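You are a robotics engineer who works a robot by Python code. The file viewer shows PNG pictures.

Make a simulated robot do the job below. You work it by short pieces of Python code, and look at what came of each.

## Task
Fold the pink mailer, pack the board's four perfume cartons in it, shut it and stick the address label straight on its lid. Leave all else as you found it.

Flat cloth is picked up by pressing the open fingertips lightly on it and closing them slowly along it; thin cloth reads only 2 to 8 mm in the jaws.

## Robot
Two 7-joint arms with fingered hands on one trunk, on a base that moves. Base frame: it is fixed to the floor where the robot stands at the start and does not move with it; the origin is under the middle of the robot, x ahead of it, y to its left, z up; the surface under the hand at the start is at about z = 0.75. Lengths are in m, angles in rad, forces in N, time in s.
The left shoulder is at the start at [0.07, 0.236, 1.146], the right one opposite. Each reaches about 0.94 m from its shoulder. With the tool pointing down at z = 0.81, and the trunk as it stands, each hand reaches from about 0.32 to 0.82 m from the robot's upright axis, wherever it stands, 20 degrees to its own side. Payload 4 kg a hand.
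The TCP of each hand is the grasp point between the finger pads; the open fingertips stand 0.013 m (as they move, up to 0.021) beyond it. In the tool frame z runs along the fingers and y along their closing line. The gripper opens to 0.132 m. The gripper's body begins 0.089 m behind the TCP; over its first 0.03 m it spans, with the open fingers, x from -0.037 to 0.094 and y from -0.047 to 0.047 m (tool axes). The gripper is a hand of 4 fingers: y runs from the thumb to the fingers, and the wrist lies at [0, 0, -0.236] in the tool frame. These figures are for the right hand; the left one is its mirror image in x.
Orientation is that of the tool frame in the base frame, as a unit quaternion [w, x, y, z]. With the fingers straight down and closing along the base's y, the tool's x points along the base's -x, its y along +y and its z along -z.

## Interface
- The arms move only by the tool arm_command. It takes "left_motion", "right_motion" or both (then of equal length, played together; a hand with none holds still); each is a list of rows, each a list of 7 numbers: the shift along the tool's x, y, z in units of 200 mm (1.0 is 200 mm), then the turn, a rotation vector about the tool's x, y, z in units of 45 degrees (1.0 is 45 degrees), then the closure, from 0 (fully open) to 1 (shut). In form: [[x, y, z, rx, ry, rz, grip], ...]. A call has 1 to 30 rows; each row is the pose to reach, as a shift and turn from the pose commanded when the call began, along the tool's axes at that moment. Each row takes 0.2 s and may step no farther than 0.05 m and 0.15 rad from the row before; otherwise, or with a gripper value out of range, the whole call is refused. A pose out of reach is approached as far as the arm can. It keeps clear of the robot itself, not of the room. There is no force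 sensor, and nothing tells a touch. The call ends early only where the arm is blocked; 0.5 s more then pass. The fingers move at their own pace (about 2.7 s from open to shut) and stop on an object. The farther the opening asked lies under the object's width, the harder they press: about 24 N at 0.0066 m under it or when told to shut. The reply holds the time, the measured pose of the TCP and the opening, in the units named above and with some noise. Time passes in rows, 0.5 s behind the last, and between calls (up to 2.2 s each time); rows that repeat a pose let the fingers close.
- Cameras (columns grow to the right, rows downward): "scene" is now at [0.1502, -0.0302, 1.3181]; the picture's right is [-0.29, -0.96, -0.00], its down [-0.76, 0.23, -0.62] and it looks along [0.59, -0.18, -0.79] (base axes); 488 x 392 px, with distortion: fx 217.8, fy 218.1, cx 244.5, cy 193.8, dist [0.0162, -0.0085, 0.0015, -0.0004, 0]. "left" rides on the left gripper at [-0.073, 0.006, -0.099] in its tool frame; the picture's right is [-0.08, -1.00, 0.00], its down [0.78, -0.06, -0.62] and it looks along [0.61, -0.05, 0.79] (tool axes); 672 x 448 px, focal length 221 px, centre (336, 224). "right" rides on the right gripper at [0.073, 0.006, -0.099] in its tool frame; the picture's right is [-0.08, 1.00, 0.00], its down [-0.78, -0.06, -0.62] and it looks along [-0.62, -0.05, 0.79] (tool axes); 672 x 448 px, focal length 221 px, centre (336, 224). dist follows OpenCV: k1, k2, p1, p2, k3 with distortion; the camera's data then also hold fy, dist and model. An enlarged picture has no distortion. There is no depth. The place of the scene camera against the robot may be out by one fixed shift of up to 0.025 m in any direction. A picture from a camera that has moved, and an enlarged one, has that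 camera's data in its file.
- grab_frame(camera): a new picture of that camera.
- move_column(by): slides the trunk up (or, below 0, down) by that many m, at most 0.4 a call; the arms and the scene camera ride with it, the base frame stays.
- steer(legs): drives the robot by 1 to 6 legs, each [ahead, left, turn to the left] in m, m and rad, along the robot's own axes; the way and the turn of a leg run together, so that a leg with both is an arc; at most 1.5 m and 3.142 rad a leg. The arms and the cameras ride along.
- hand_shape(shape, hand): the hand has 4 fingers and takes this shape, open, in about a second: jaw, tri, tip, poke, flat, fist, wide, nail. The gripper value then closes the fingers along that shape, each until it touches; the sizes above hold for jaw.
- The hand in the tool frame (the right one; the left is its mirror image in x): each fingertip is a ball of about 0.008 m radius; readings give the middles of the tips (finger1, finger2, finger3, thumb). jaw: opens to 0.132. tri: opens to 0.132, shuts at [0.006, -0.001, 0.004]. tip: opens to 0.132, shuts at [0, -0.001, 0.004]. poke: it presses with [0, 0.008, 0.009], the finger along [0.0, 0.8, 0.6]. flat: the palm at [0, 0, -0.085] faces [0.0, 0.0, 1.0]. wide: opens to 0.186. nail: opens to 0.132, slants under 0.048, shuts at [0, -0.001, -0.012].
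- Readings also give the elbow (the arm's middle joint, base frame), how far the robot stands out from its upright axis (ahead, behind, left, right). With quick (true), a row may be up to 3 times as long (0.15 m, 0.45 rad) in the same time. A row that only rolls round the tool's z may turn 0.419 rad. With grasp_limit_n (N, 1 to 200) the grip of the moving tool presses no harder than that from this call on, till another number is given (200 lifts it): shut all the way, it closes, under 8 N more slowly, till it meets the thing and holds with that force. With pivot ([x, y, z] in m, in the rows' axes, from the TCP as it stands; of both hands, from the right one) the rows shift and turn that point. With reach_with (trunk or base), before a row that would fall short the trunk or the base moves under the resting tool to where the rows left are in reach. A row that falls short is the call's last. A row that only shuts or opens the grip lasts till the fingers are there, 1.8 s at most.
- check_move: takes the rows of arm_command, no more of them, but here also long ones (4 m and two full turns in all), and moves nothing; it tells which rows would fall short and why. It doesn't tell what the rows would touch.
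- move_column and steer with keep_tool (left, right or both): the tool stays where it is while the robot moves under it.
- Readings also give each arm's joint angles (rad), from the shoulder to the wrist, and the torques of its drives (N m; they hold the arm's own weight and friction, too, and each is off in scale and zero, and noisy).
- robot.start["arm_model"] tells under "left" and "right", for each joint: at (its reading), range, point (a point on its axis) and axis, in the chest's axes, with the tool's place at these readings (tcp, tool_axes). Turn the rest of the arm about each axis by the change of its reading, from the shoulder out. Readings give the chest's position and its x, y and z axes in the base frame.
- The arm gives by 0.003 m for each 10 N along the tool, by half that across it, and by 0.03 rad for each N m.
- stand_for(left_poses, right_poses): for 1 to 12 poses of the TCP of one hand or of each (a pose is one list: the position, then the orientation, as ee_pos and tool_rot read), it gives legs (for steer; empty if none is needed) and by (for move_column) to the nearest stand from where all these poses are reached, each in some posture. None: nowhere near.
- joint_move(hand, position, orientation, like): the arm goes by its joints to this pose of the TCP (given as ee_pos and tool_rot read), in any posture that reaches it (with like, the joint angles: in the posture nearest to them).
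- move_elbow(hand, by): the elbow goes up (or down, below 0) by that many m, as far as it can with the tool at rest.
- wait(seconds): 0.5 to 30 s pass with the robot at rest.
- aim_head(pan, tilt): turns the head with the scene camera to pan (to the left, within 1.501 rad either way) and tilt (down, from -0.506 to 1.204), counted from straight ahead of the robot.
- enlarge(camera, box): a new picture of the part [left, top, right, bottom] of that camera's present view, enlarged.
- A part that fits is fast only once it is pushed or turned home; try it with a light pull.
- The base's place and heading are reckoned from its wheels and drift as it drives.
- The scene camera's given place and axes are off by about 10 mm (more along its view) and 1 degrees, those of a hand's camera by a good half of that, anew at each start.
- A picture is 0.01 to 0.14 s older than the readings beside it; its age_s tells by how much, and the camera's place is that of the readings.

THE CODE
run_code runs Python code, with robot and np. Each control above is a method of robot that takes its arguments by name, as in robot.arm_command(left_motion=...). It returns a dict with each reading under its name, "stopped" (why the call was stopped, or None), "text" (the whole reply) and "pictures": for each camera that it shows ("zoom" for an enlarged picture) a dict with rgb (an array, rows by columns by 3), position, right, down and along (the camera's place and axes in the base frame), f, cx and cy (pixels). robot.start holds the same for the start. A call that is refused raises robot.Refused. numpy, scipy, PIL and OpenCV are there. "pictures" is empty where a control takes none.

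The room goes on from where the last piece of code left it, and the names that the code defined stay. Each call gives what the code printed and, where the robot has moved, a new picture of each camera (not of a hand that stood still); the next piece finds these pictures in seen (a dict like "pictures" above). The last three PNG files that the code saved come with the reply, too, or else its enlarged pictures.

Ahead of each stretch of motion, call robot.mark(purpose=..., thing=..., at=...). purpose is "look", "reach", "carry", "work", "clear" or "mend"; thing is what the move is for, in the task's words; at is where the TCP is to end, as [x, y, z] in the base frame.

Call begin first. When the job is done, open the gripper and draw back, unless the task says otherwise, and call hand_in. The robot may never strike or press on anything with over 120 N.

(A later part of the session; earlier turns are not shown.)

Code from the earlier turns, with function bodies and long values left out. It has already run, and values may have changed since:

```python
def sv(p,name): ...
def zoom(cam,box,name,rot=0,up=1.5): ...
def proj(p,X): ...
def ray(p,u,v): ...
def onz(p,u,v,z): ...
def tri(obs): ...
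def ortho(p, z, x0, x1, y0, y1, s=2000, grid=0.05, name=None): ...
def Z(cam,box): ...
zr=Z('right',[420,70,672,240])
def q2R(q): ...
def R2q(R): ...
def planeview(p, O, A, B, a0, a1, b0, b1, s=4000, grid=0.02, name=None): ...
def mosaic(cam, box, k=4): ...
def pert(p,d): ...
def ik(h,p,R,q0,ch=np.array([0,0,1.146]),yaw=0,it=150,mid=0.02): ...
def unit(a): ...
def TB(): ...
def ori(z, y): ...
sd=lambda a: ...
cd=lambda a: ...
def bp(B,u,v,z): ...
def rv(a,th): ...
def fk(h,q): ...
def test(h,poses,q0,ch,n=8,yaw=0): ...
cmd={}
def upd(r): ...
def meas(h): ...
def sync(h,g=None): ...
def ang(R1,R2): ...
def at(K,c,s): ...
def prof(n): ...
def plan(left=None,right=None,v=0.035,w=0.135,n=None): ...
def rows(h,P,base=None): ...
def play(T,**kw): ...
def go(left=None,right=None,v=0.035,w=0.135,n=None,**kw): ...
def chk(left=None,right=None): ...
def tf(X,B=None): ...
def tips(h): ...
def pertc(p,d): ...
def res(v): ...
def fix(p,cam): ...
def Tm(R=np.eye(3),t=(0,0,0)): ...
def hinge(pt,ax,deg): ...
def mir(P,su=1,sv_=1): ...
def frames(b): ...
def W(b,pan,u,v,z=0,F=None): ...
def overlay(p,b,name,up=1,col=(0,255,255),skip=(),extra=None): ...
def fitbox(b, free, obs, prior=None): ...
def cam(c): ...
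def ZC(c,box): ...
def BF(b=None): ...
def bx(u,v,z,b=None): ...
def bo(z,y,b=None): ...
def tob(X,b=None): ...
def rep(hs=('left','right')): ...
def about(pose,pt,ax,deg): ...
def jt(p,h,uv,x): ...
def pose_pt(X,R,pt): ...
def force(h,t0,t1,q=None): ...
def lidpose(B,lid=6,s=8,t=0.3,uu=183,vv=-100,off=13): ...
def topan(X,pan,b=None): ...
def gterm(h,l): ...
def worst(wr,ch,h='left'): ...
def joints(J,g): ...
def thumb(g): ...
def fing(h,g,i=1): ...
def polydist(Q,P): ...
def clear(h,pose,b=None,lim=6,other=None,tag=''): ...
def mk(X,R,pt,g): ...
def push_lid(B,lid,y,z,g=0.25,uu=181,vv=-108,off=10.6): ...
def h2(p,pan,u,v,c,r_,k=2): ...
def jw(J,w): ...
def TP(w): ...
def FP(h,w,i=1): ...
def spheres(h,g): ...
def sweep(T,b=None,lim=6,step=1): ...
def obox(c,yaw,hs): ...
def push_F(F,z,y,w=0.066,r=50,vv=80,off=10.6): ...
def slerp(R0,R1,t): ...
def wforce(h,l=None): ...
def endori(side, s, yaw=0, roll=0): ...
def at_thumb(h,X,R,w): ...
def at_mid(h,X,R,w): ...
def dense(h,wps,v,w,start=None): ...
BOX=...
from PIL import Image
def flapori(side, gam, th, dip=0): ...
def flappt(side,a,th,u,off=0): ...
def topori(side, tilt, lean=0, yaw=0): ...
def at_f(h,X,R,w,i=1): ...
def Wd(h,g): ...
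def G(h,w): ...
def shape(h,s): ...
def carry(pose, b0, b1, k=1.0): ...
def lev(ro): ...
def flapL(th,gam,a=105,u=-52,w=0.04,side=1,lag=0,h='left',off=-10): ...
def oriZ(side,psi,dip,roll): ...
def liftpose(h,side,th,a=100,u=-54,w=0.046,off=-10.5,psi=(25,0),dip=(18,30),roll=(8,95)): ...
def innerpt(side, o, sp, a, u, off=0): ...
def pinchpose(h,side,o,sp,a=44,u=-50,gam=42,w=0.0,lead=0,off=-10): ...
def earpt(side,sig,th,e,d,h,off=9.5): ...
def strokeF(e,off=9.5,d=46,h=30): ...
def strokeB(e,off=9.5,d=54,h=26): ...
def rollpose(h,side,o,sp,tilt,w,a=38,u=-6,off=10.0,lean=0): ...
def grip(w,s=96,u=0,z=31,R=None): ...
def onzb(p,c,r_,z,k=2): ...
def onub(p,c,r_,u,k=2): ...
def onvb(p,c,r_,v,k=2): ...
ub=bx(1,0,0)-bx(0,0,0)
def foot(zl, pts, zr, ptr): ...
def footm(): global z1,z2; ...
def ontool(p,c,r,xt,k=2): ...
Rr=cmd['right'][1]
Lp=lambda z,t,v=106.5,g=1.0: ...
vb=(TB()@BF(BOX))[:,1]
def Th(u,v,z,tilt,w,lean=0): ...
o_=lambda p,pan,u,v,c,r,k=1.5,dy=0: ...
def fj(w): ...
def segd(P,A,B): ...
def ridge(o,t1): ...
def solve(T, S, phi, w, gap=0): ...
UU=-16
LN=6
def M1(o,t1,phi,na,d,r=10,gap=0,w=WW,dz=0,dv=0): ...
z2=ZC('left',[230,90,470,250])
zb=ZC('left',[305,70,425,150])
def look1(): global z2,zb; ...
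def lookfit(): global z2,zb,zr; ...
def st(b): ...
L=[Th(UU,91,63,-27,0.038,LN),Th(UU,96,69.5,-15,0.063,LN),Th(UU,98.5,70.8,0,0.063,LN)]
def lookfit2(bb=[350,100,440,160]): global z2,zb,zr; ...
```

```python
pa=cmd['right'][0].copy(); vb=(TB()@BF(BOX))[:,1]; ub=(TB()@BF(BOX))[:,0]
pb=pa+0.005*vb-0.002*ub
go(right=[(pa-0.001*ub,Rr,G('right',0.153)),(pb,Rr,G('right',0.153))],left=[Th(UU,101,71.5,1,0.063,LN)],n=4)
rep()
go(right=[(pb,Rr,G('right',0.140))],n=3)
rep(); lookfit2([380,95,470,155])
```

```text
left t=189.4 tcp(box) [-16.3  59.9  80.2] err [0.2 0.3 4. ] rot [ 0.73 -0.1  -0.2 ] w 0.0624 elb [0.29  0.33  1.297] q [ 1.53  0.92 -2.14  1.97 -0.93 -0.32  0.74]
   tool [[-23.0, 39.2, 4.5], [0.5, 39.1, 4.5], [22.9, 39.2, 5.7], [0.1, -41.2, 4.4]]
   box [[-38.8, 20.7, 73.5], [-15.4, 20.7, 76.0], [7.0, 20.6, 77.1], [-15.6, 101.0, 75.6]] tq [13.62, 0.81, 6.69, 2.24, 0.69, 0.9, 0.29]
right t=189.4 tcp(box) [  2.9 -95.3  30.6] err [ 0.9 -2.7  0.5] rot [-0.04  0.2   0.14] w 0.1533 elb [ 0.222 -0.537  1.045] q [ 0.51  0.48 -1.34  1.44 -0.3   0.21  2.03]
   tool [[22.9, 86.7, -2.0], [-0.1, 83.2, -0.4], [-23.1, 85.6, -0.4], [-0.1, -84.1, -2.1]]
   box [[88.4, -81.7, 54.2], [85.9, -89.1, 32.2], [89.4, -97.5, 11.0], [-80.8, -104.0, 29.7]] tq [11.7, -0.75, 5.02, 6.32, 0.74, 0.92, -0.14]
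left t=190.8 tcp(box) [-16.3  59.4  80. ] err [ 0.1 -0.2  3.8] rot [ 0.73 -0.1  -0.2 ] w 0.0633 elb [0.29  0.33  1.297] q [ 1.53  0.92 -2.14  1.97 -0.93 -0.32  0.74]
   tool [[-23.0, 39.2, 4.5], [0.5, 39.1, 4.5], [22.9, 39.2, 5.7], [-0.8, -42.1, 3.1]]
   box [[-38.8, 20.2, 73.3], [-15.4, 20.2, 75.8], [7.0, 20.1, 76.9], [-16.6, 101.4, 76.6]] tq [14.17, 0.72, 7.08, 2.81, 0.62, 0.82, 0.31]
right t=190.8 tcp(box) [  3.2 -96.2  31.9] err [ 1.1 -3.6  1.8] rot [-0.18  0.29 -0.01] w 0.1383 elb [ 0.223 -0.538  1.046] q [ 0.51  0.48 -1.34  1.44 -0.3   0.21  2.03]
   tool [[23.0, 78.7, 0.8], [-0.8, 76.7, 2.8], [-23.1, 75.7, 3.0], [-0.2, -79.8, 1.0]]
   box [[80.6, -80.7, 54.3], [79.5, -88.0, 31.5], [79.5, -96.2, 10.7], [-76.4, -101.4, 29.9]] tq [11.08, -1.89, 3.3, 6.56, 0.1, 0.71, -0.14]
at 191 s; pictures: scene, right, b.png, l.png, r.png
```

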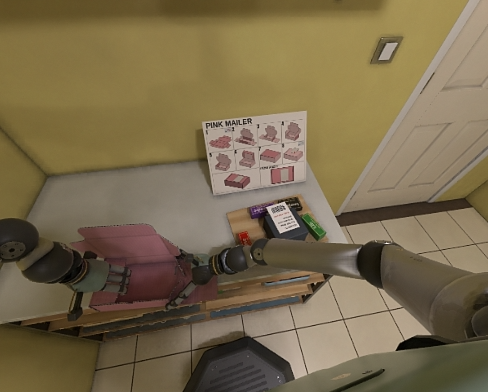

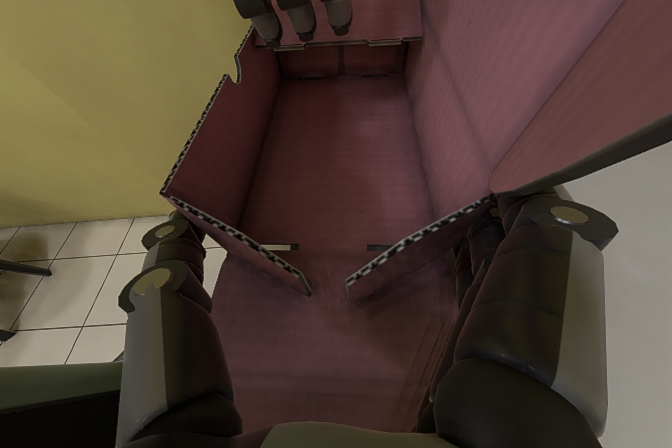

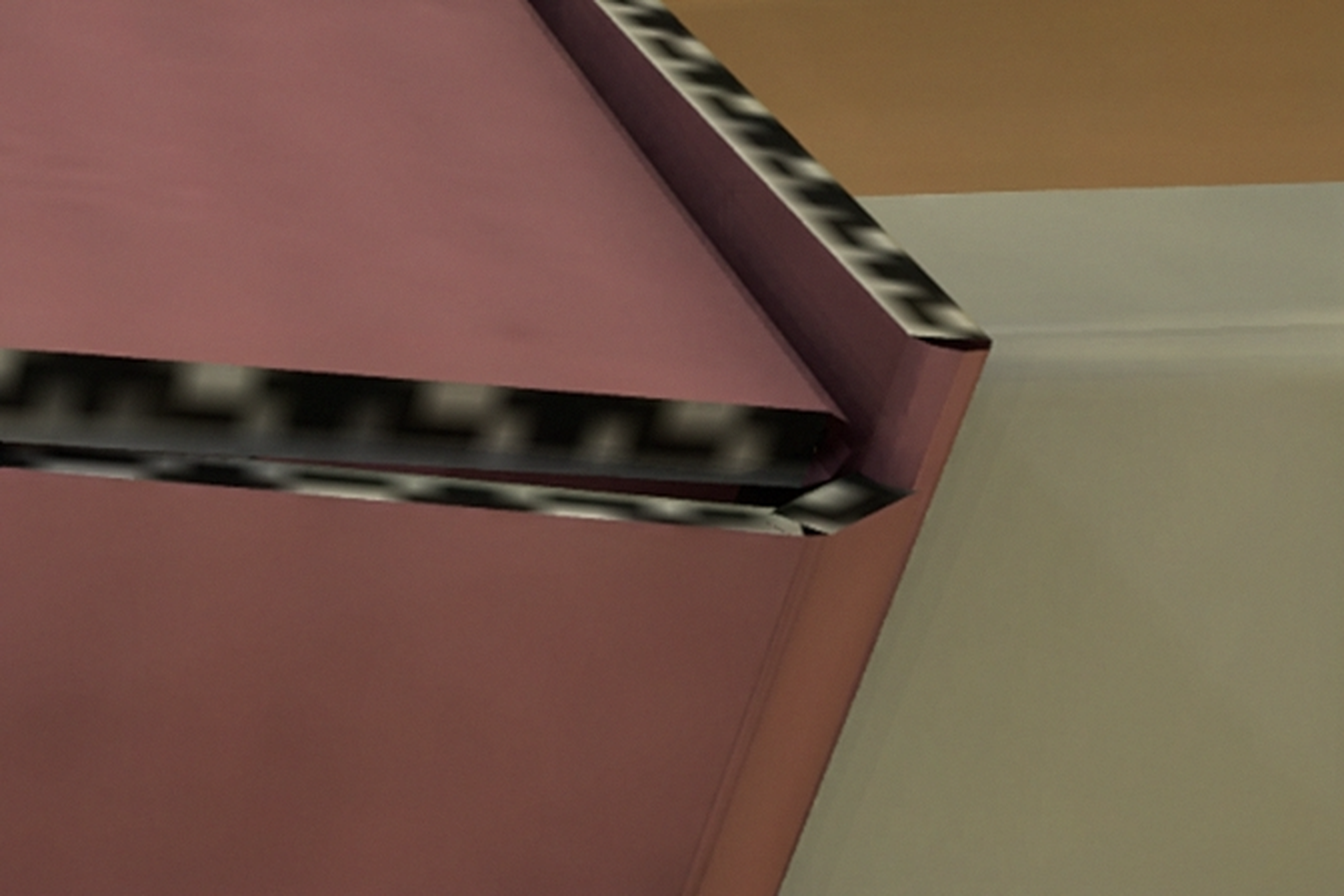

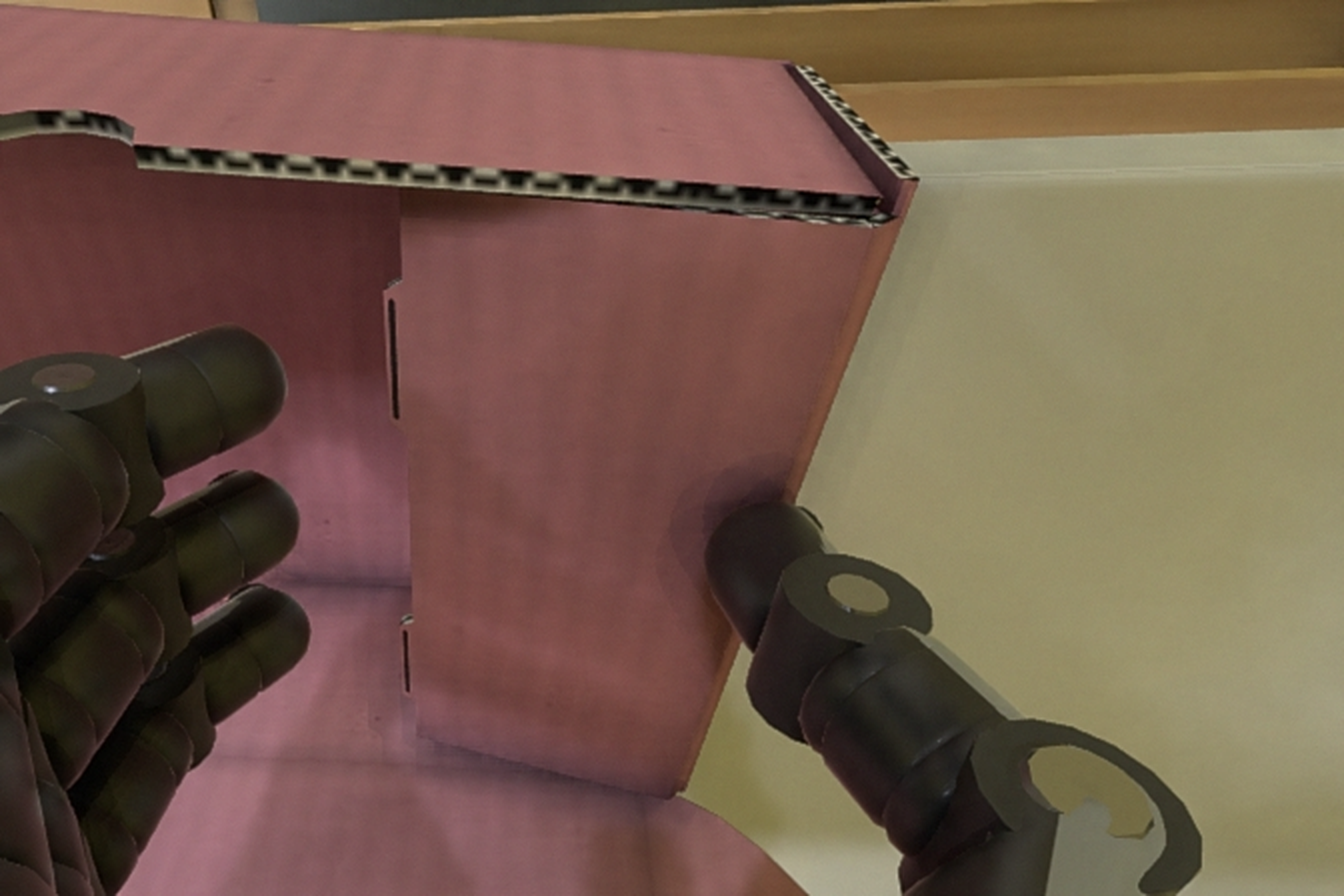

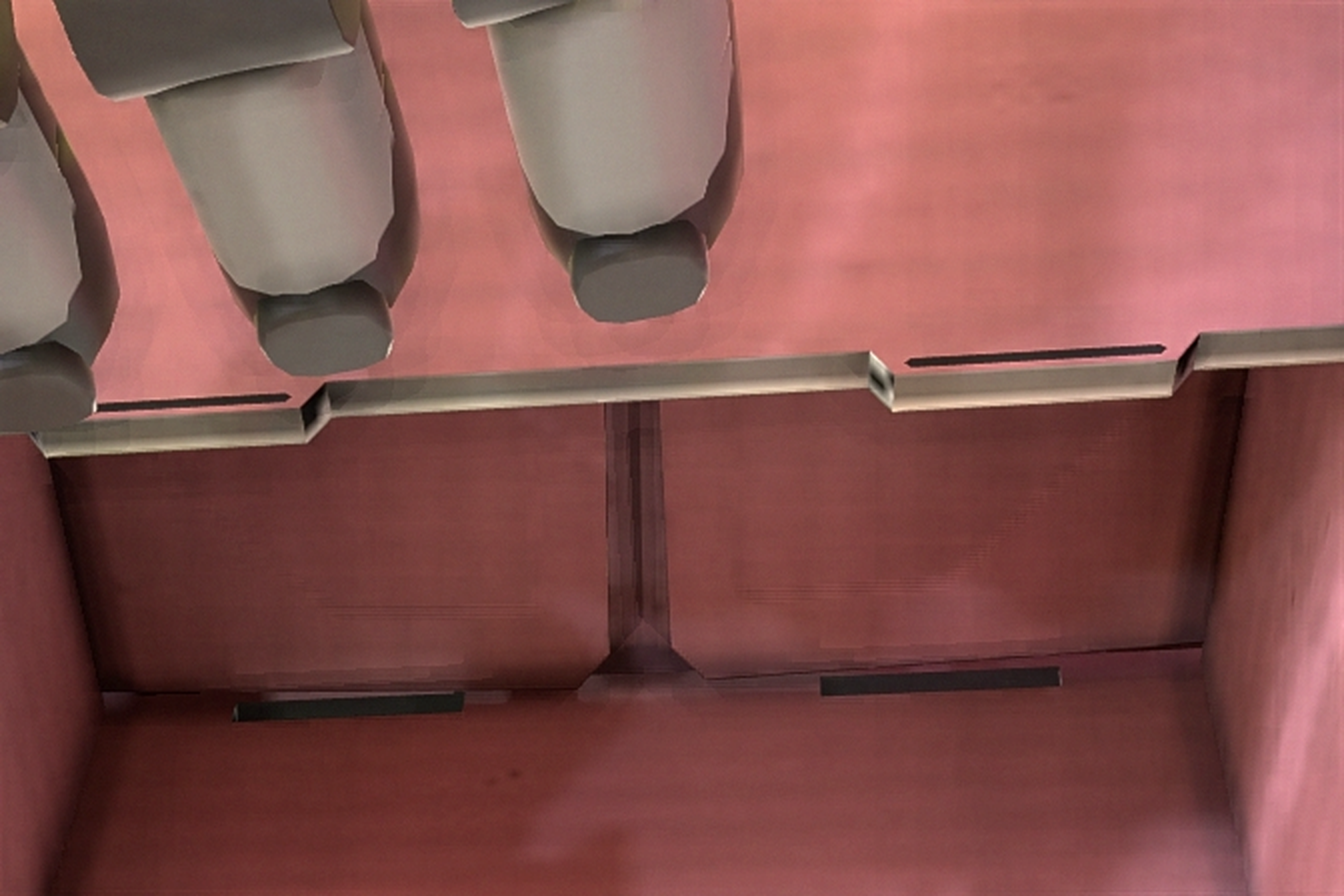

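```python
za=ZC('left',[300,245,400,311]); Image.fromarray(np.clip(za['rgb']*1.9,0,255).astype(np.uint8)).resize((1344,896),Image.LANCZOS).save('a.png')
zq=ZC('right',[385,0,445,60]); im=Image.fromarray(np.clip(zq['rgb']*2.0,0,255).astype(np.uint8)); im.resize((im.width*2,im.height*2),Image.LANCZOS).save('q.png')
zw=ZC('right',[225,0,285,60]); im=Image.fromarray(np.clip(zw['rgb']*2.0,0,255).astype(np.uint8)); im.resize((im.width*2,im.height*2),Image.LANCZOS).save('w.png')
ob=[o_(zb,*x,2) for x in [('F',-132,105.3,820,450),('sL',-66.5,172.2,882,484),('iL',-66.3,178,802,524)]]+[o_(z2,*x,2) for x in [('iL',66.3,178,676,796),('iL',63.3,239.2,420,738),('iL',-48,242.3,385,292),('iL',-25,242.3,392,420),('oL',-70.5,114,806,66)]]+[o_(zr,*x,2) for x in [('iL',48,242.3,1175,378),('iL',25,242.3,893,393),('iL',-25,242.3,303,425),('base',22,99.7,821,695),('base',51,99.7,1060,685),('base',-22,99.7,464,711),('base',-51,99.7,233,722)]]
b=fitbox(dict(BOX,oL=90,sL=45,iL=60),['u','v','yaw','F','oL','sL','iL'],ob); st(b)
```

```text
{'u': -165.9, 'v': -59.3, 'yaw': -5.0, 'F': 91.0, 'oL': 90.2, 'sL': 48.0, 'iL': 53.7} res [0.6 1.6 0.4 3.4 2.5 1.7 0.7 5.8 1.2 1.  2.1 0.6 1.6 0.8 0.9]
thumb [-16.3 102.4  76.6] ridge [103.5  68.1] phi 11.9 edge [43.6 55.4] [array([-39.5,  21.4,  73.3]), array([-16.2,  21.1,  75.8]), array([ 6.2, 20.7, 76.9])]
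at 191 s; pictures: a.png, q.png, w.png
```

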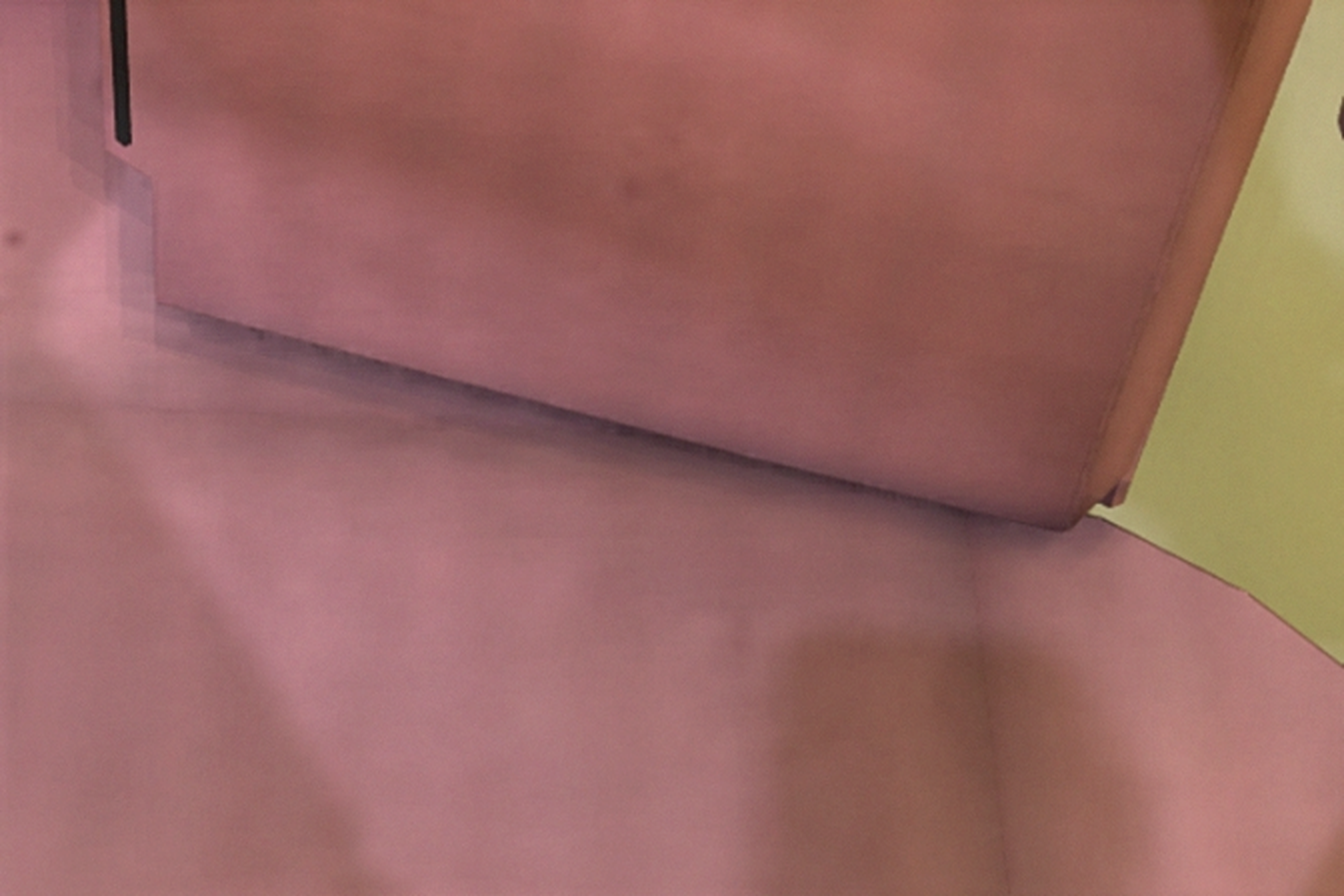

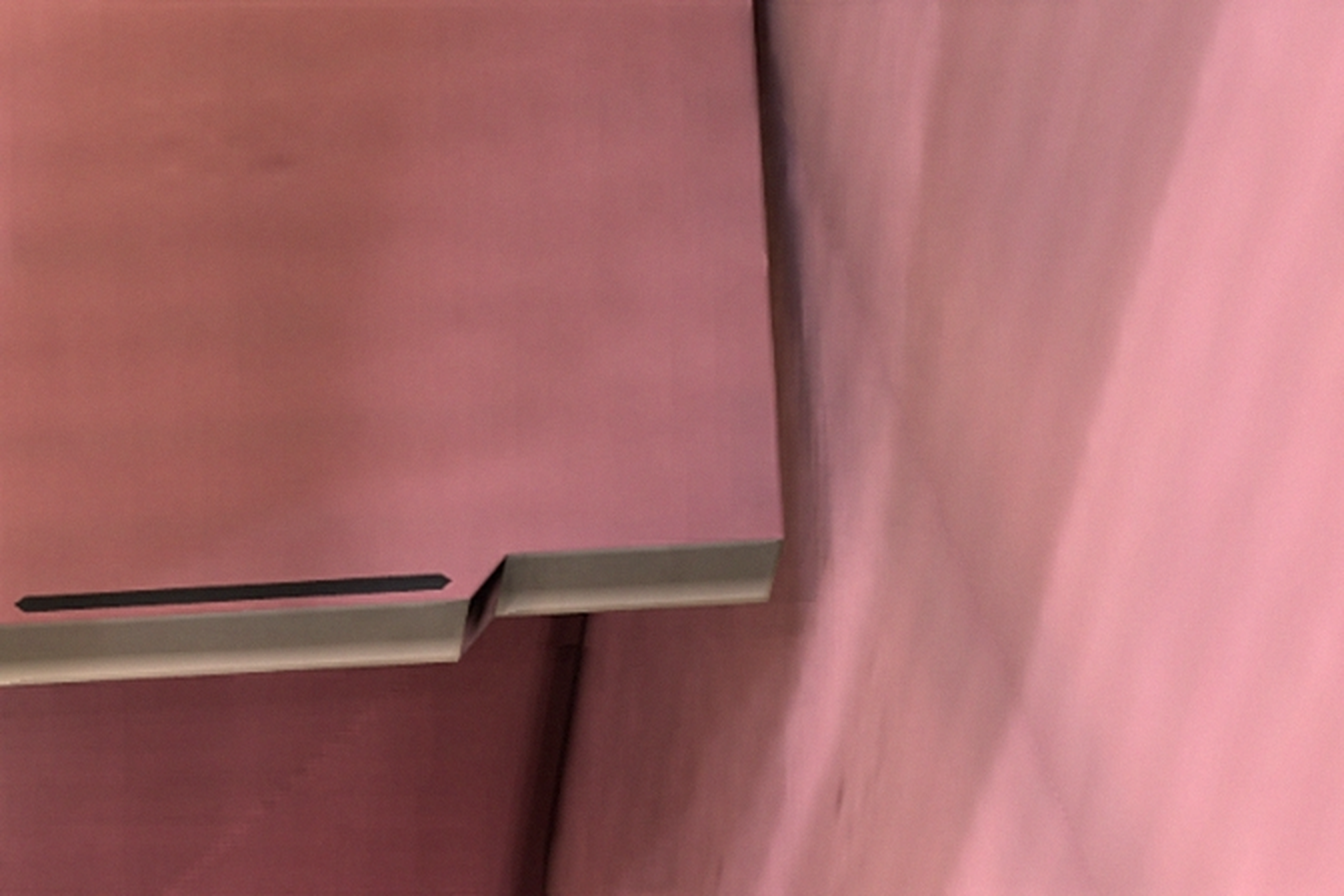

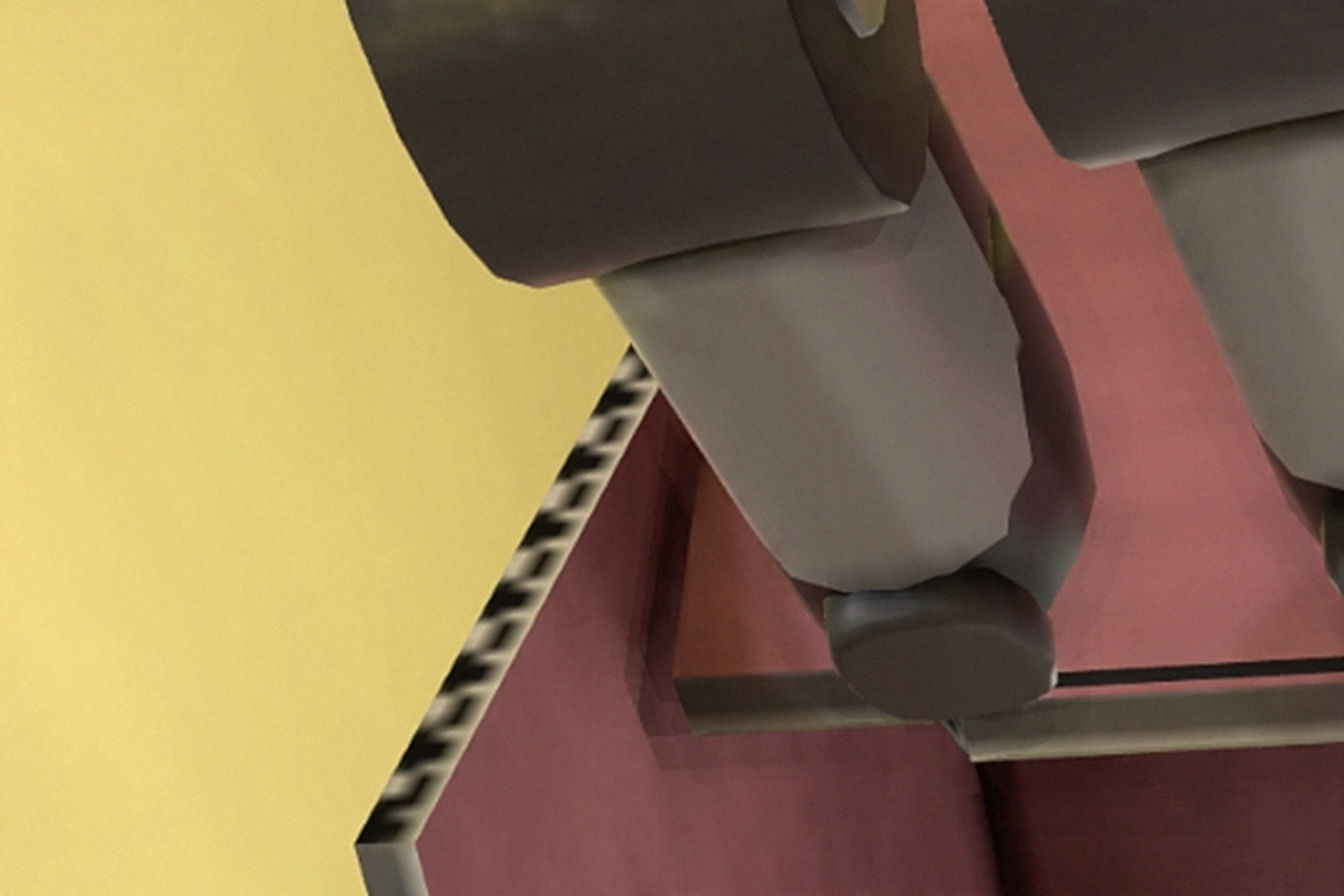

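```python
BOX.update(u=b['u'],v=b['v'],yaw=b['yaw'],F=91,B=90)
go(left=[Th(UU,99.5,63,1,0.063,LN)],right=[(cmd['right'][0]-0.002*vb,Rr,cmd['right'][2])],n=3)
rep(); lookfit2([380,95,470,155])
```

```text
left t=192.1 tcp(box) [-16.6  60.4  77.4] err [-0.   2.4  9.7] rot [ 2.4  -0.63  0.22] w 0.0636 elb [0.3   0.321 1.291] q [ 1.52  0.89 -2.14  1.96 -0.95 -0.35  0.79]
   tool [[-23.0, 39.2, 4.5], [0.5, 39.1, 4.5], [22.9, 39.2, 5.7], [0.0, -42.9, 2.5]]
   box [[-38.8, 21.3, 69.4], [-15.5, 21.5, 72.0], [6.9, 21.4, 73.3], [-16.5, 103.4, 76.0]] tq [9.08, -0.35, 4.04, 1.91, 1.64, 1.34, 0.37]
right t=192.1 tcp(box) [  0.3 -97.2  31. ] err [ 0.3 -3.2  0.9] rot [-0.04  0.16 -0.09] w 0.1402 elb [ 0.224 -0.54   1.044] q [ 0.51  0.48 -1.34  1.44 -0.3   0.21  2.03]
   tool [[23.1, 79.9, 2.9], [0.0, 77.2, 3.4], [-23.4, 75.0, 4.6], [-0.2, -79.8, 1.0]]
   box [[78.9, -80.8, 52.9], [77.1, -89.1, 31.2], [75.9, -96.9, 9.1], [-79.4, -101.4, 28.9]] tq [11.04, -0.47, 3.52, 6.8, -0.08, 0.98, -0.19]
at 192 s; pictures: scene, b.png, l.png, r.png
```

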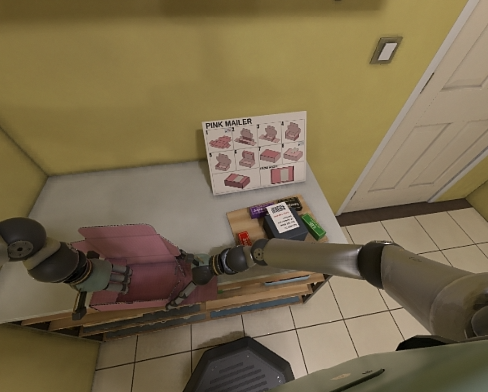

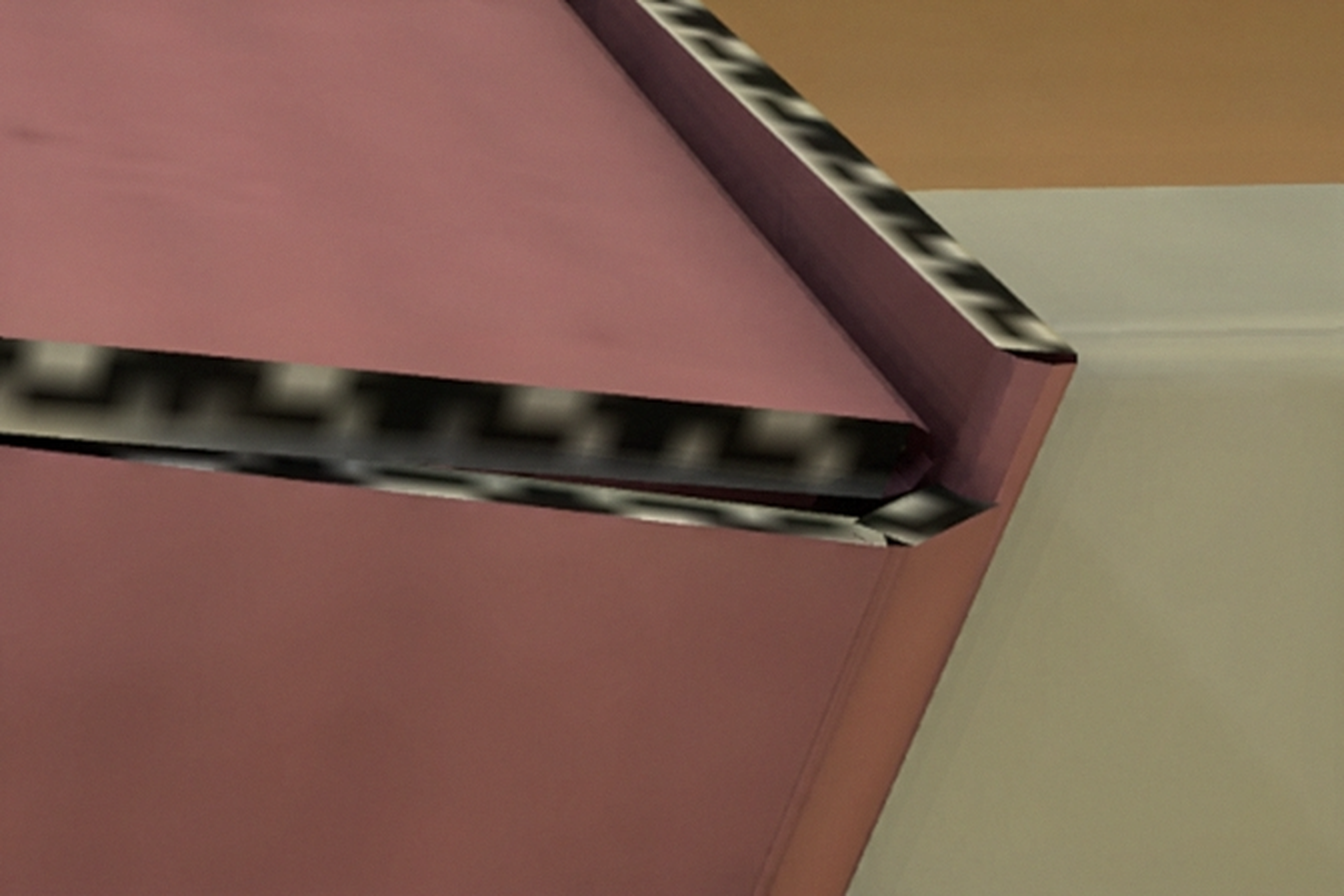

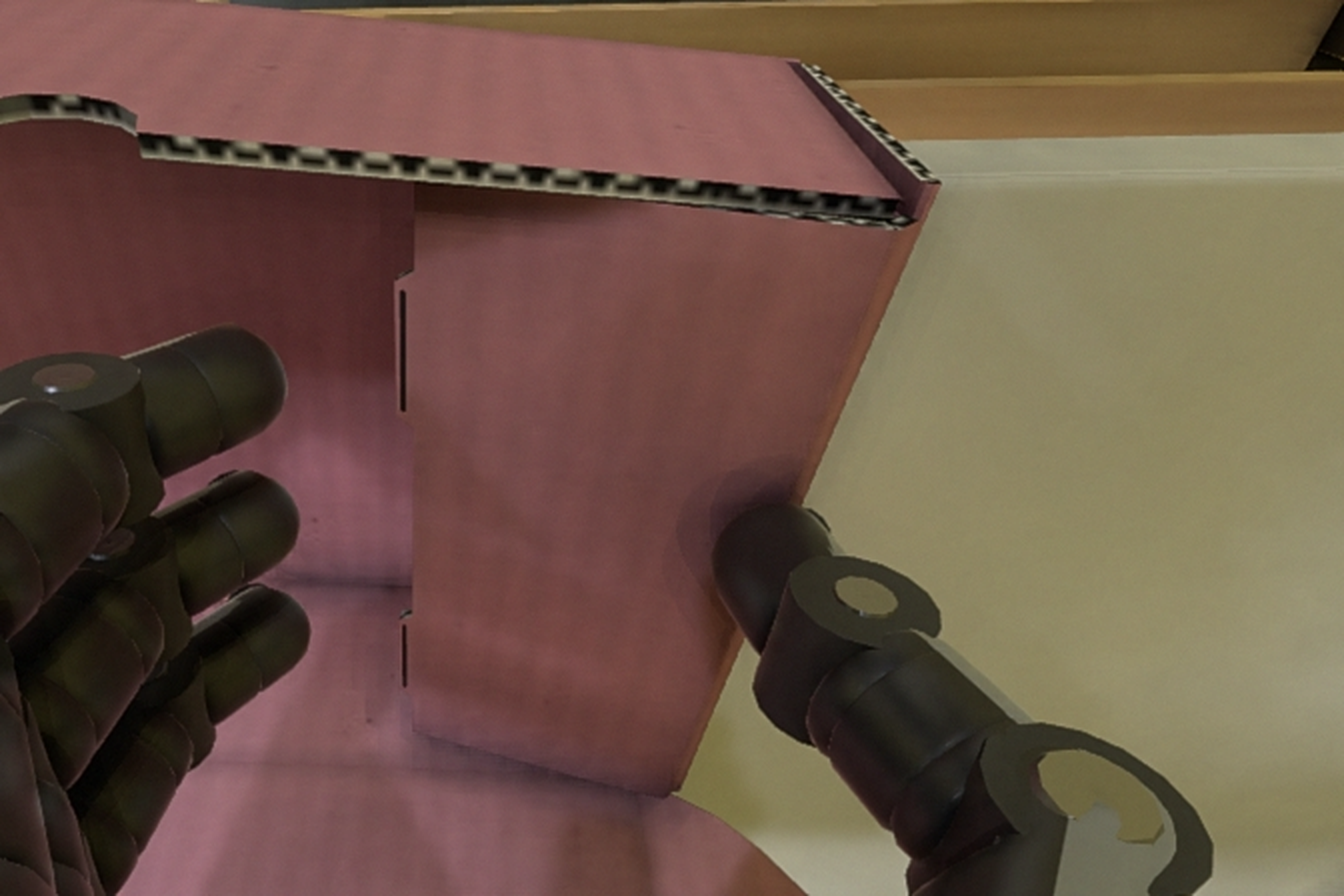

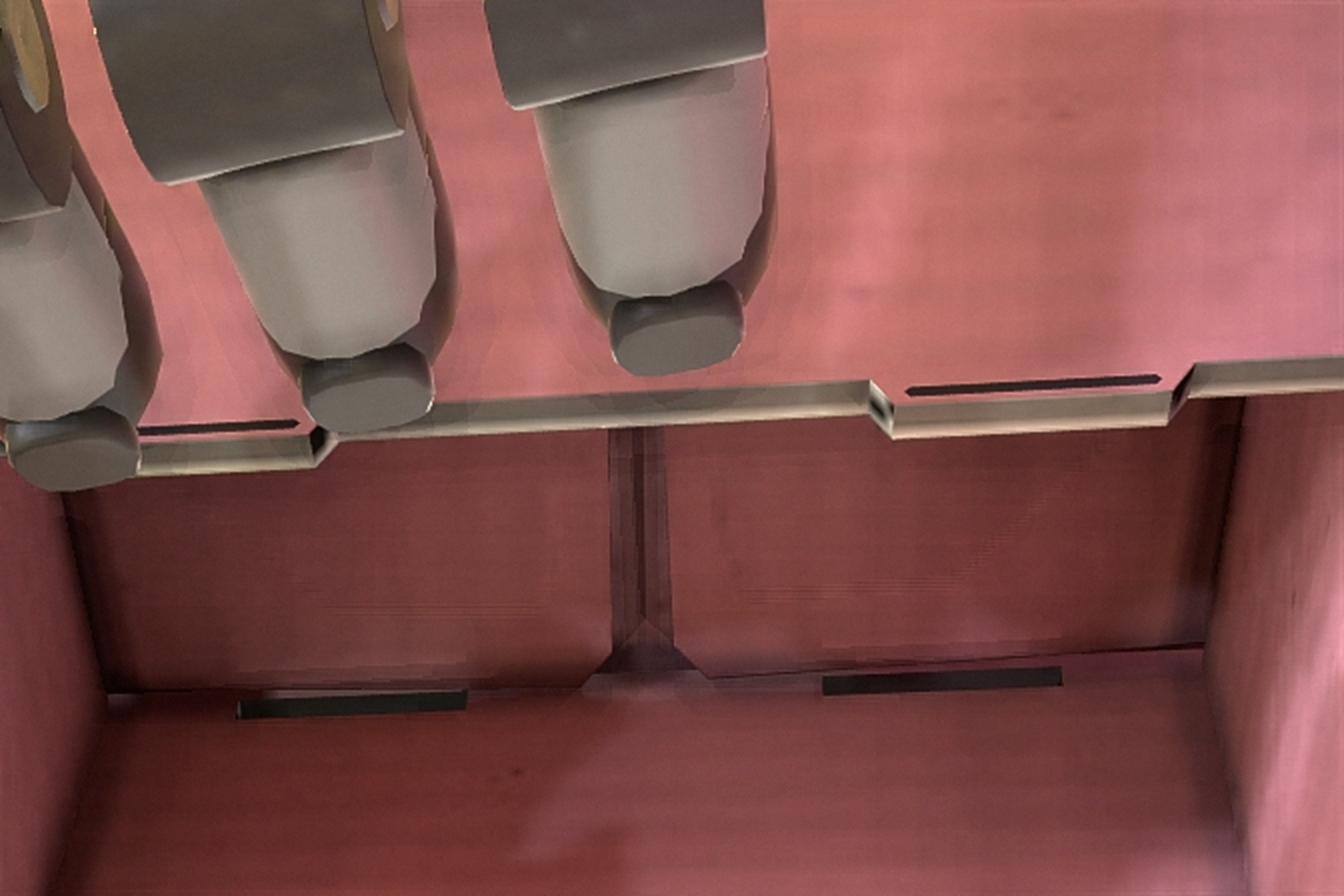

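```python
go(left=[Th(UU,102,72.5,1,0.063,LN),Th(UU,107.5,73,2,0.063,LN)],right=[(cmd['right'][0]+0.0015*ub,Rr,G('right',0.144))],n=4)
rep(); lookfit2([380,95,470,155])
```

```text
left t=193.6 tcp(box) [-16.6  66.4  80.6] err [-0.2  0.2  2.2] rot [ 0.76 -0.19 -0.03] w 0.0596 elb [0.282 0.331 1.296] q [ 1.52  0.95 -2.13  1.96 -0.92 -0.3   0.73]
   tool [[-23.0, 39.2, 4.5], [0.5, 39.1, 4.5], [22.9, 39.2, 5.7], [0.2, -37.4, 2.2]]
   box [[-39.0, 27.0, 74.5], [-15.7, 27.2, 77.0], [6.7, 27.1, 78.2], [-16.2, 103.7, 77.6]] tq [13.74, 2.03, 6.82, 2.34, 0.31, 0.8, 0.24]
right t=193.6 tcp(box) [  1.2 -95.3  31.7] err [-0.  -1.3  1.6] rot [-0.23  0.28  0.29] w 0.1458 elb [ 0.224 -0.54   1.044] q [ 0.51  0.48 -1.34  1.44 -0.3   0.21  2.03]
   tool [[23.0, 82.8, 0.4], [0.2, 79.1, 2.1], [-23.3, 78.2, 2.0], [-0.1, -82.0, -0.5]]
   box [[82.8, -80.5, 54.3], [80.0, -87.8, 32.5], [80.1, -96.8, 10.8], [-80.5, -101.6, 30.3]] tq [13.05, 0.13, 5.3, 6.54, 1.01, 0.75, -0.13]
at 194 s; pictures: scene, right, left, b.png, l.png, r.png
```

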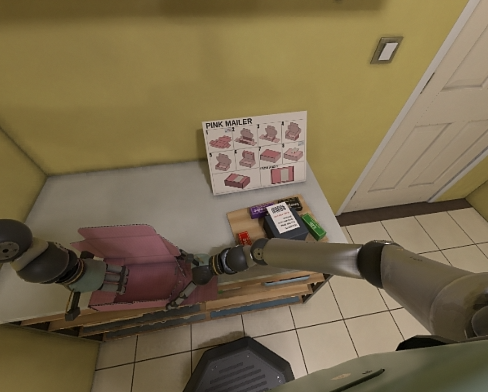

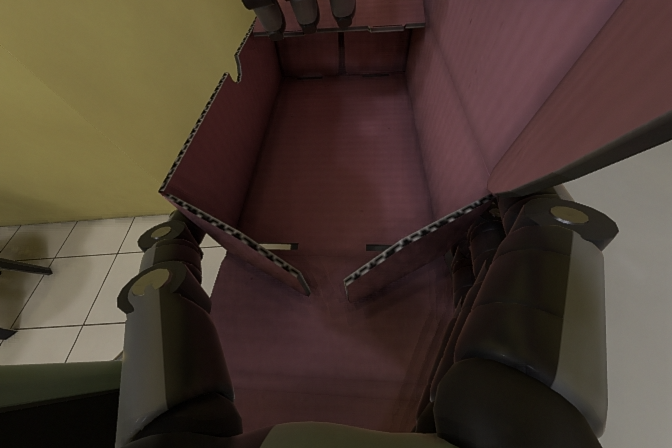

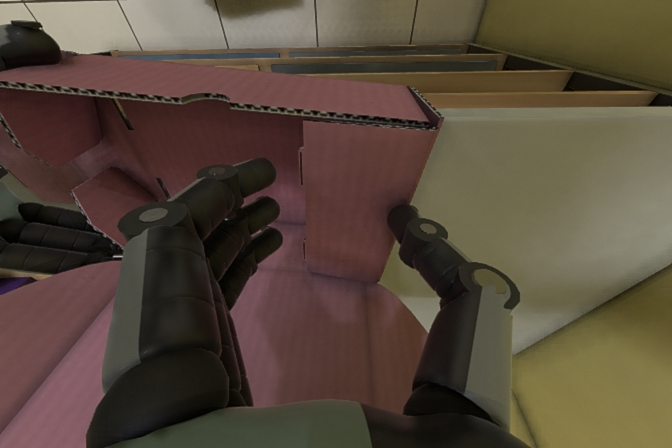

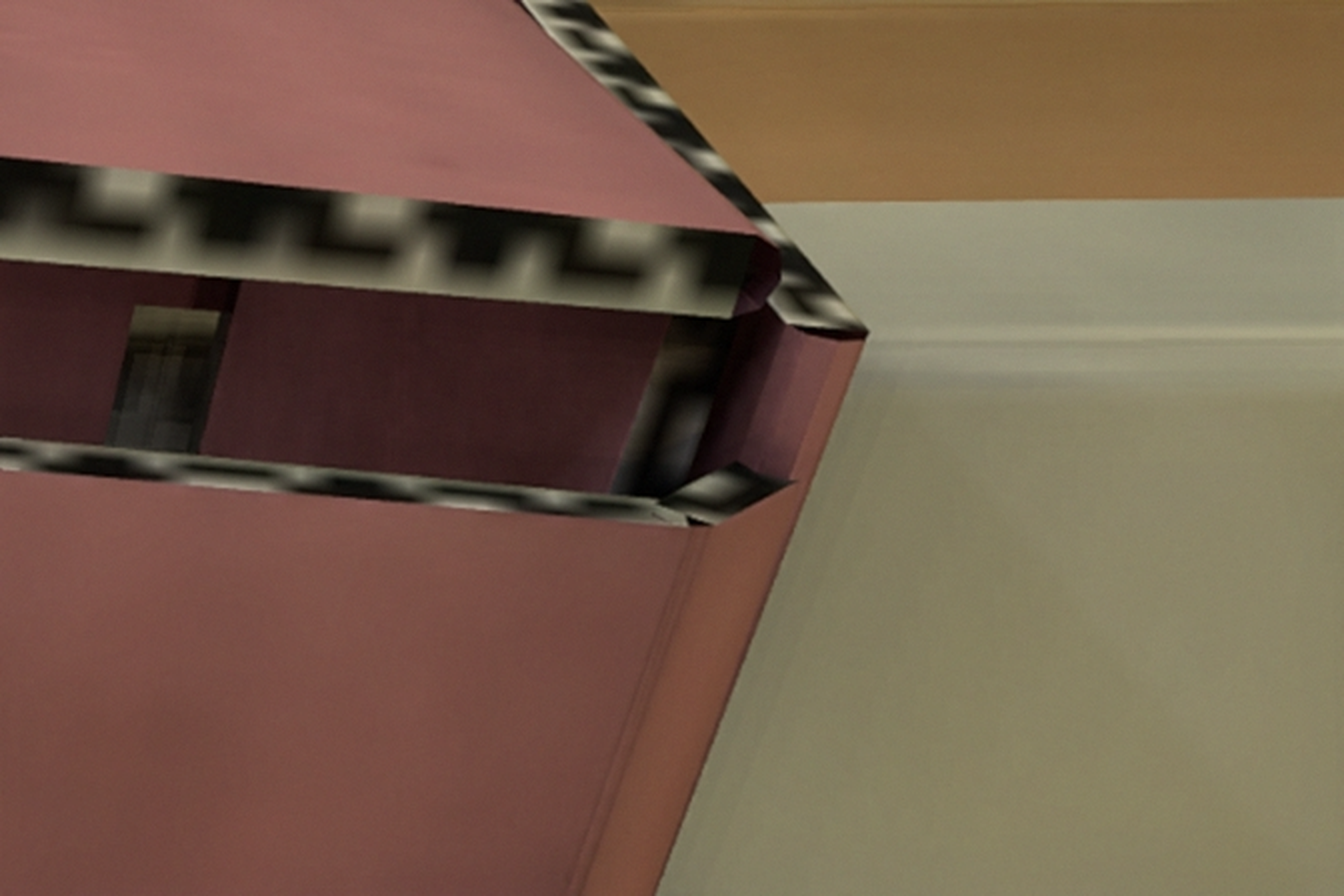

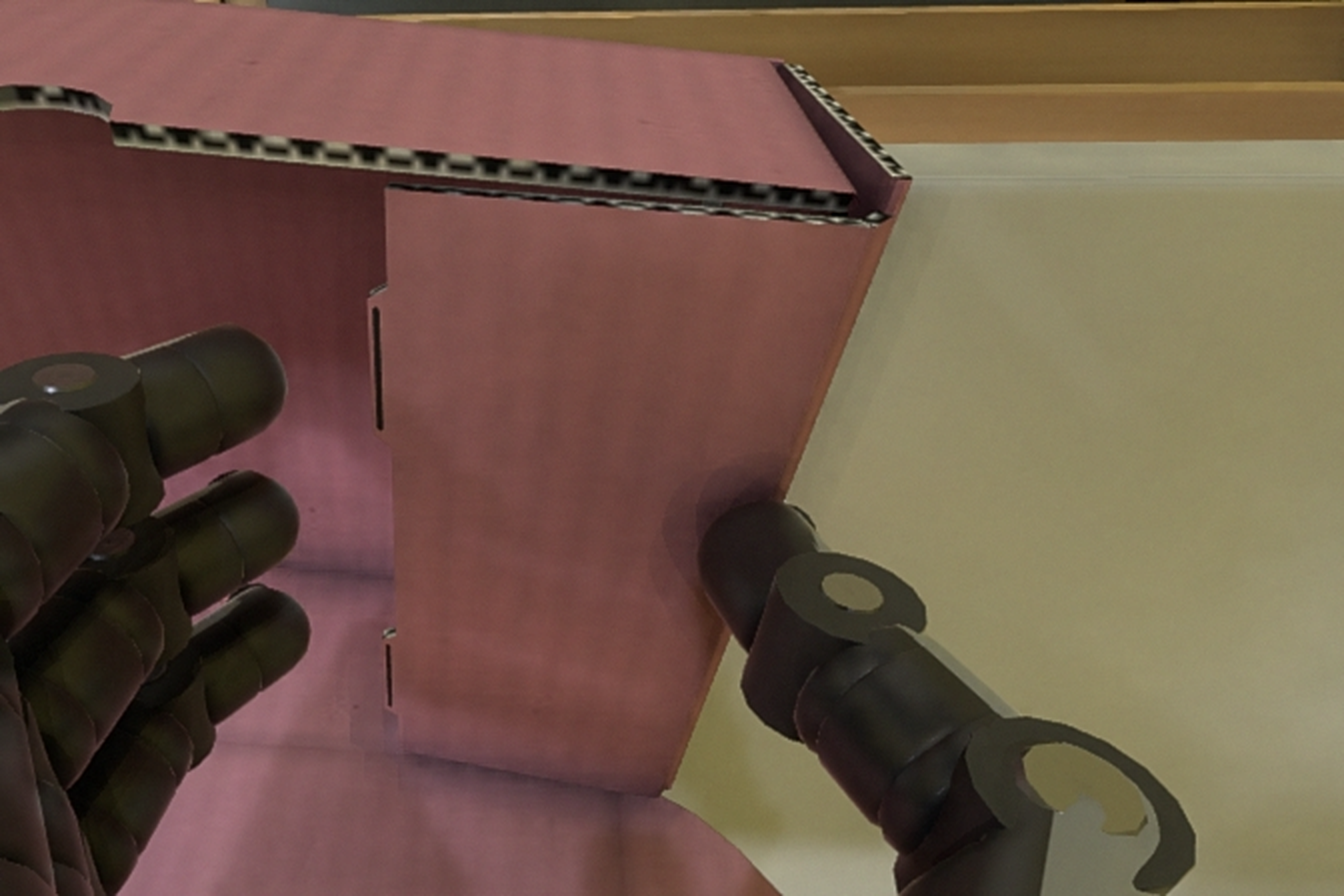

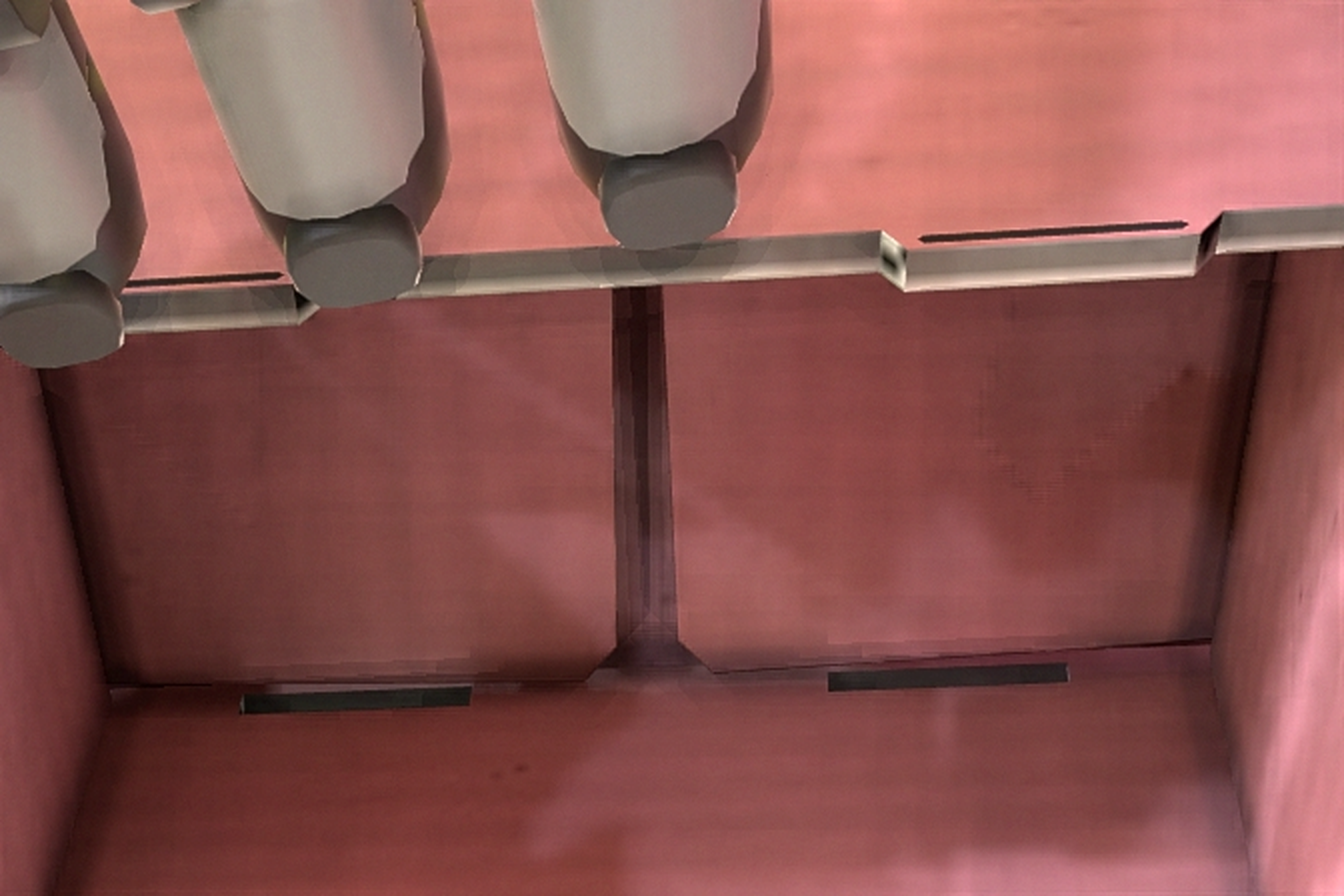

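```python
lookfit2([380,95,470,155])
```

```text
at 194 s; pictures: b.png, l.png, r.png
```

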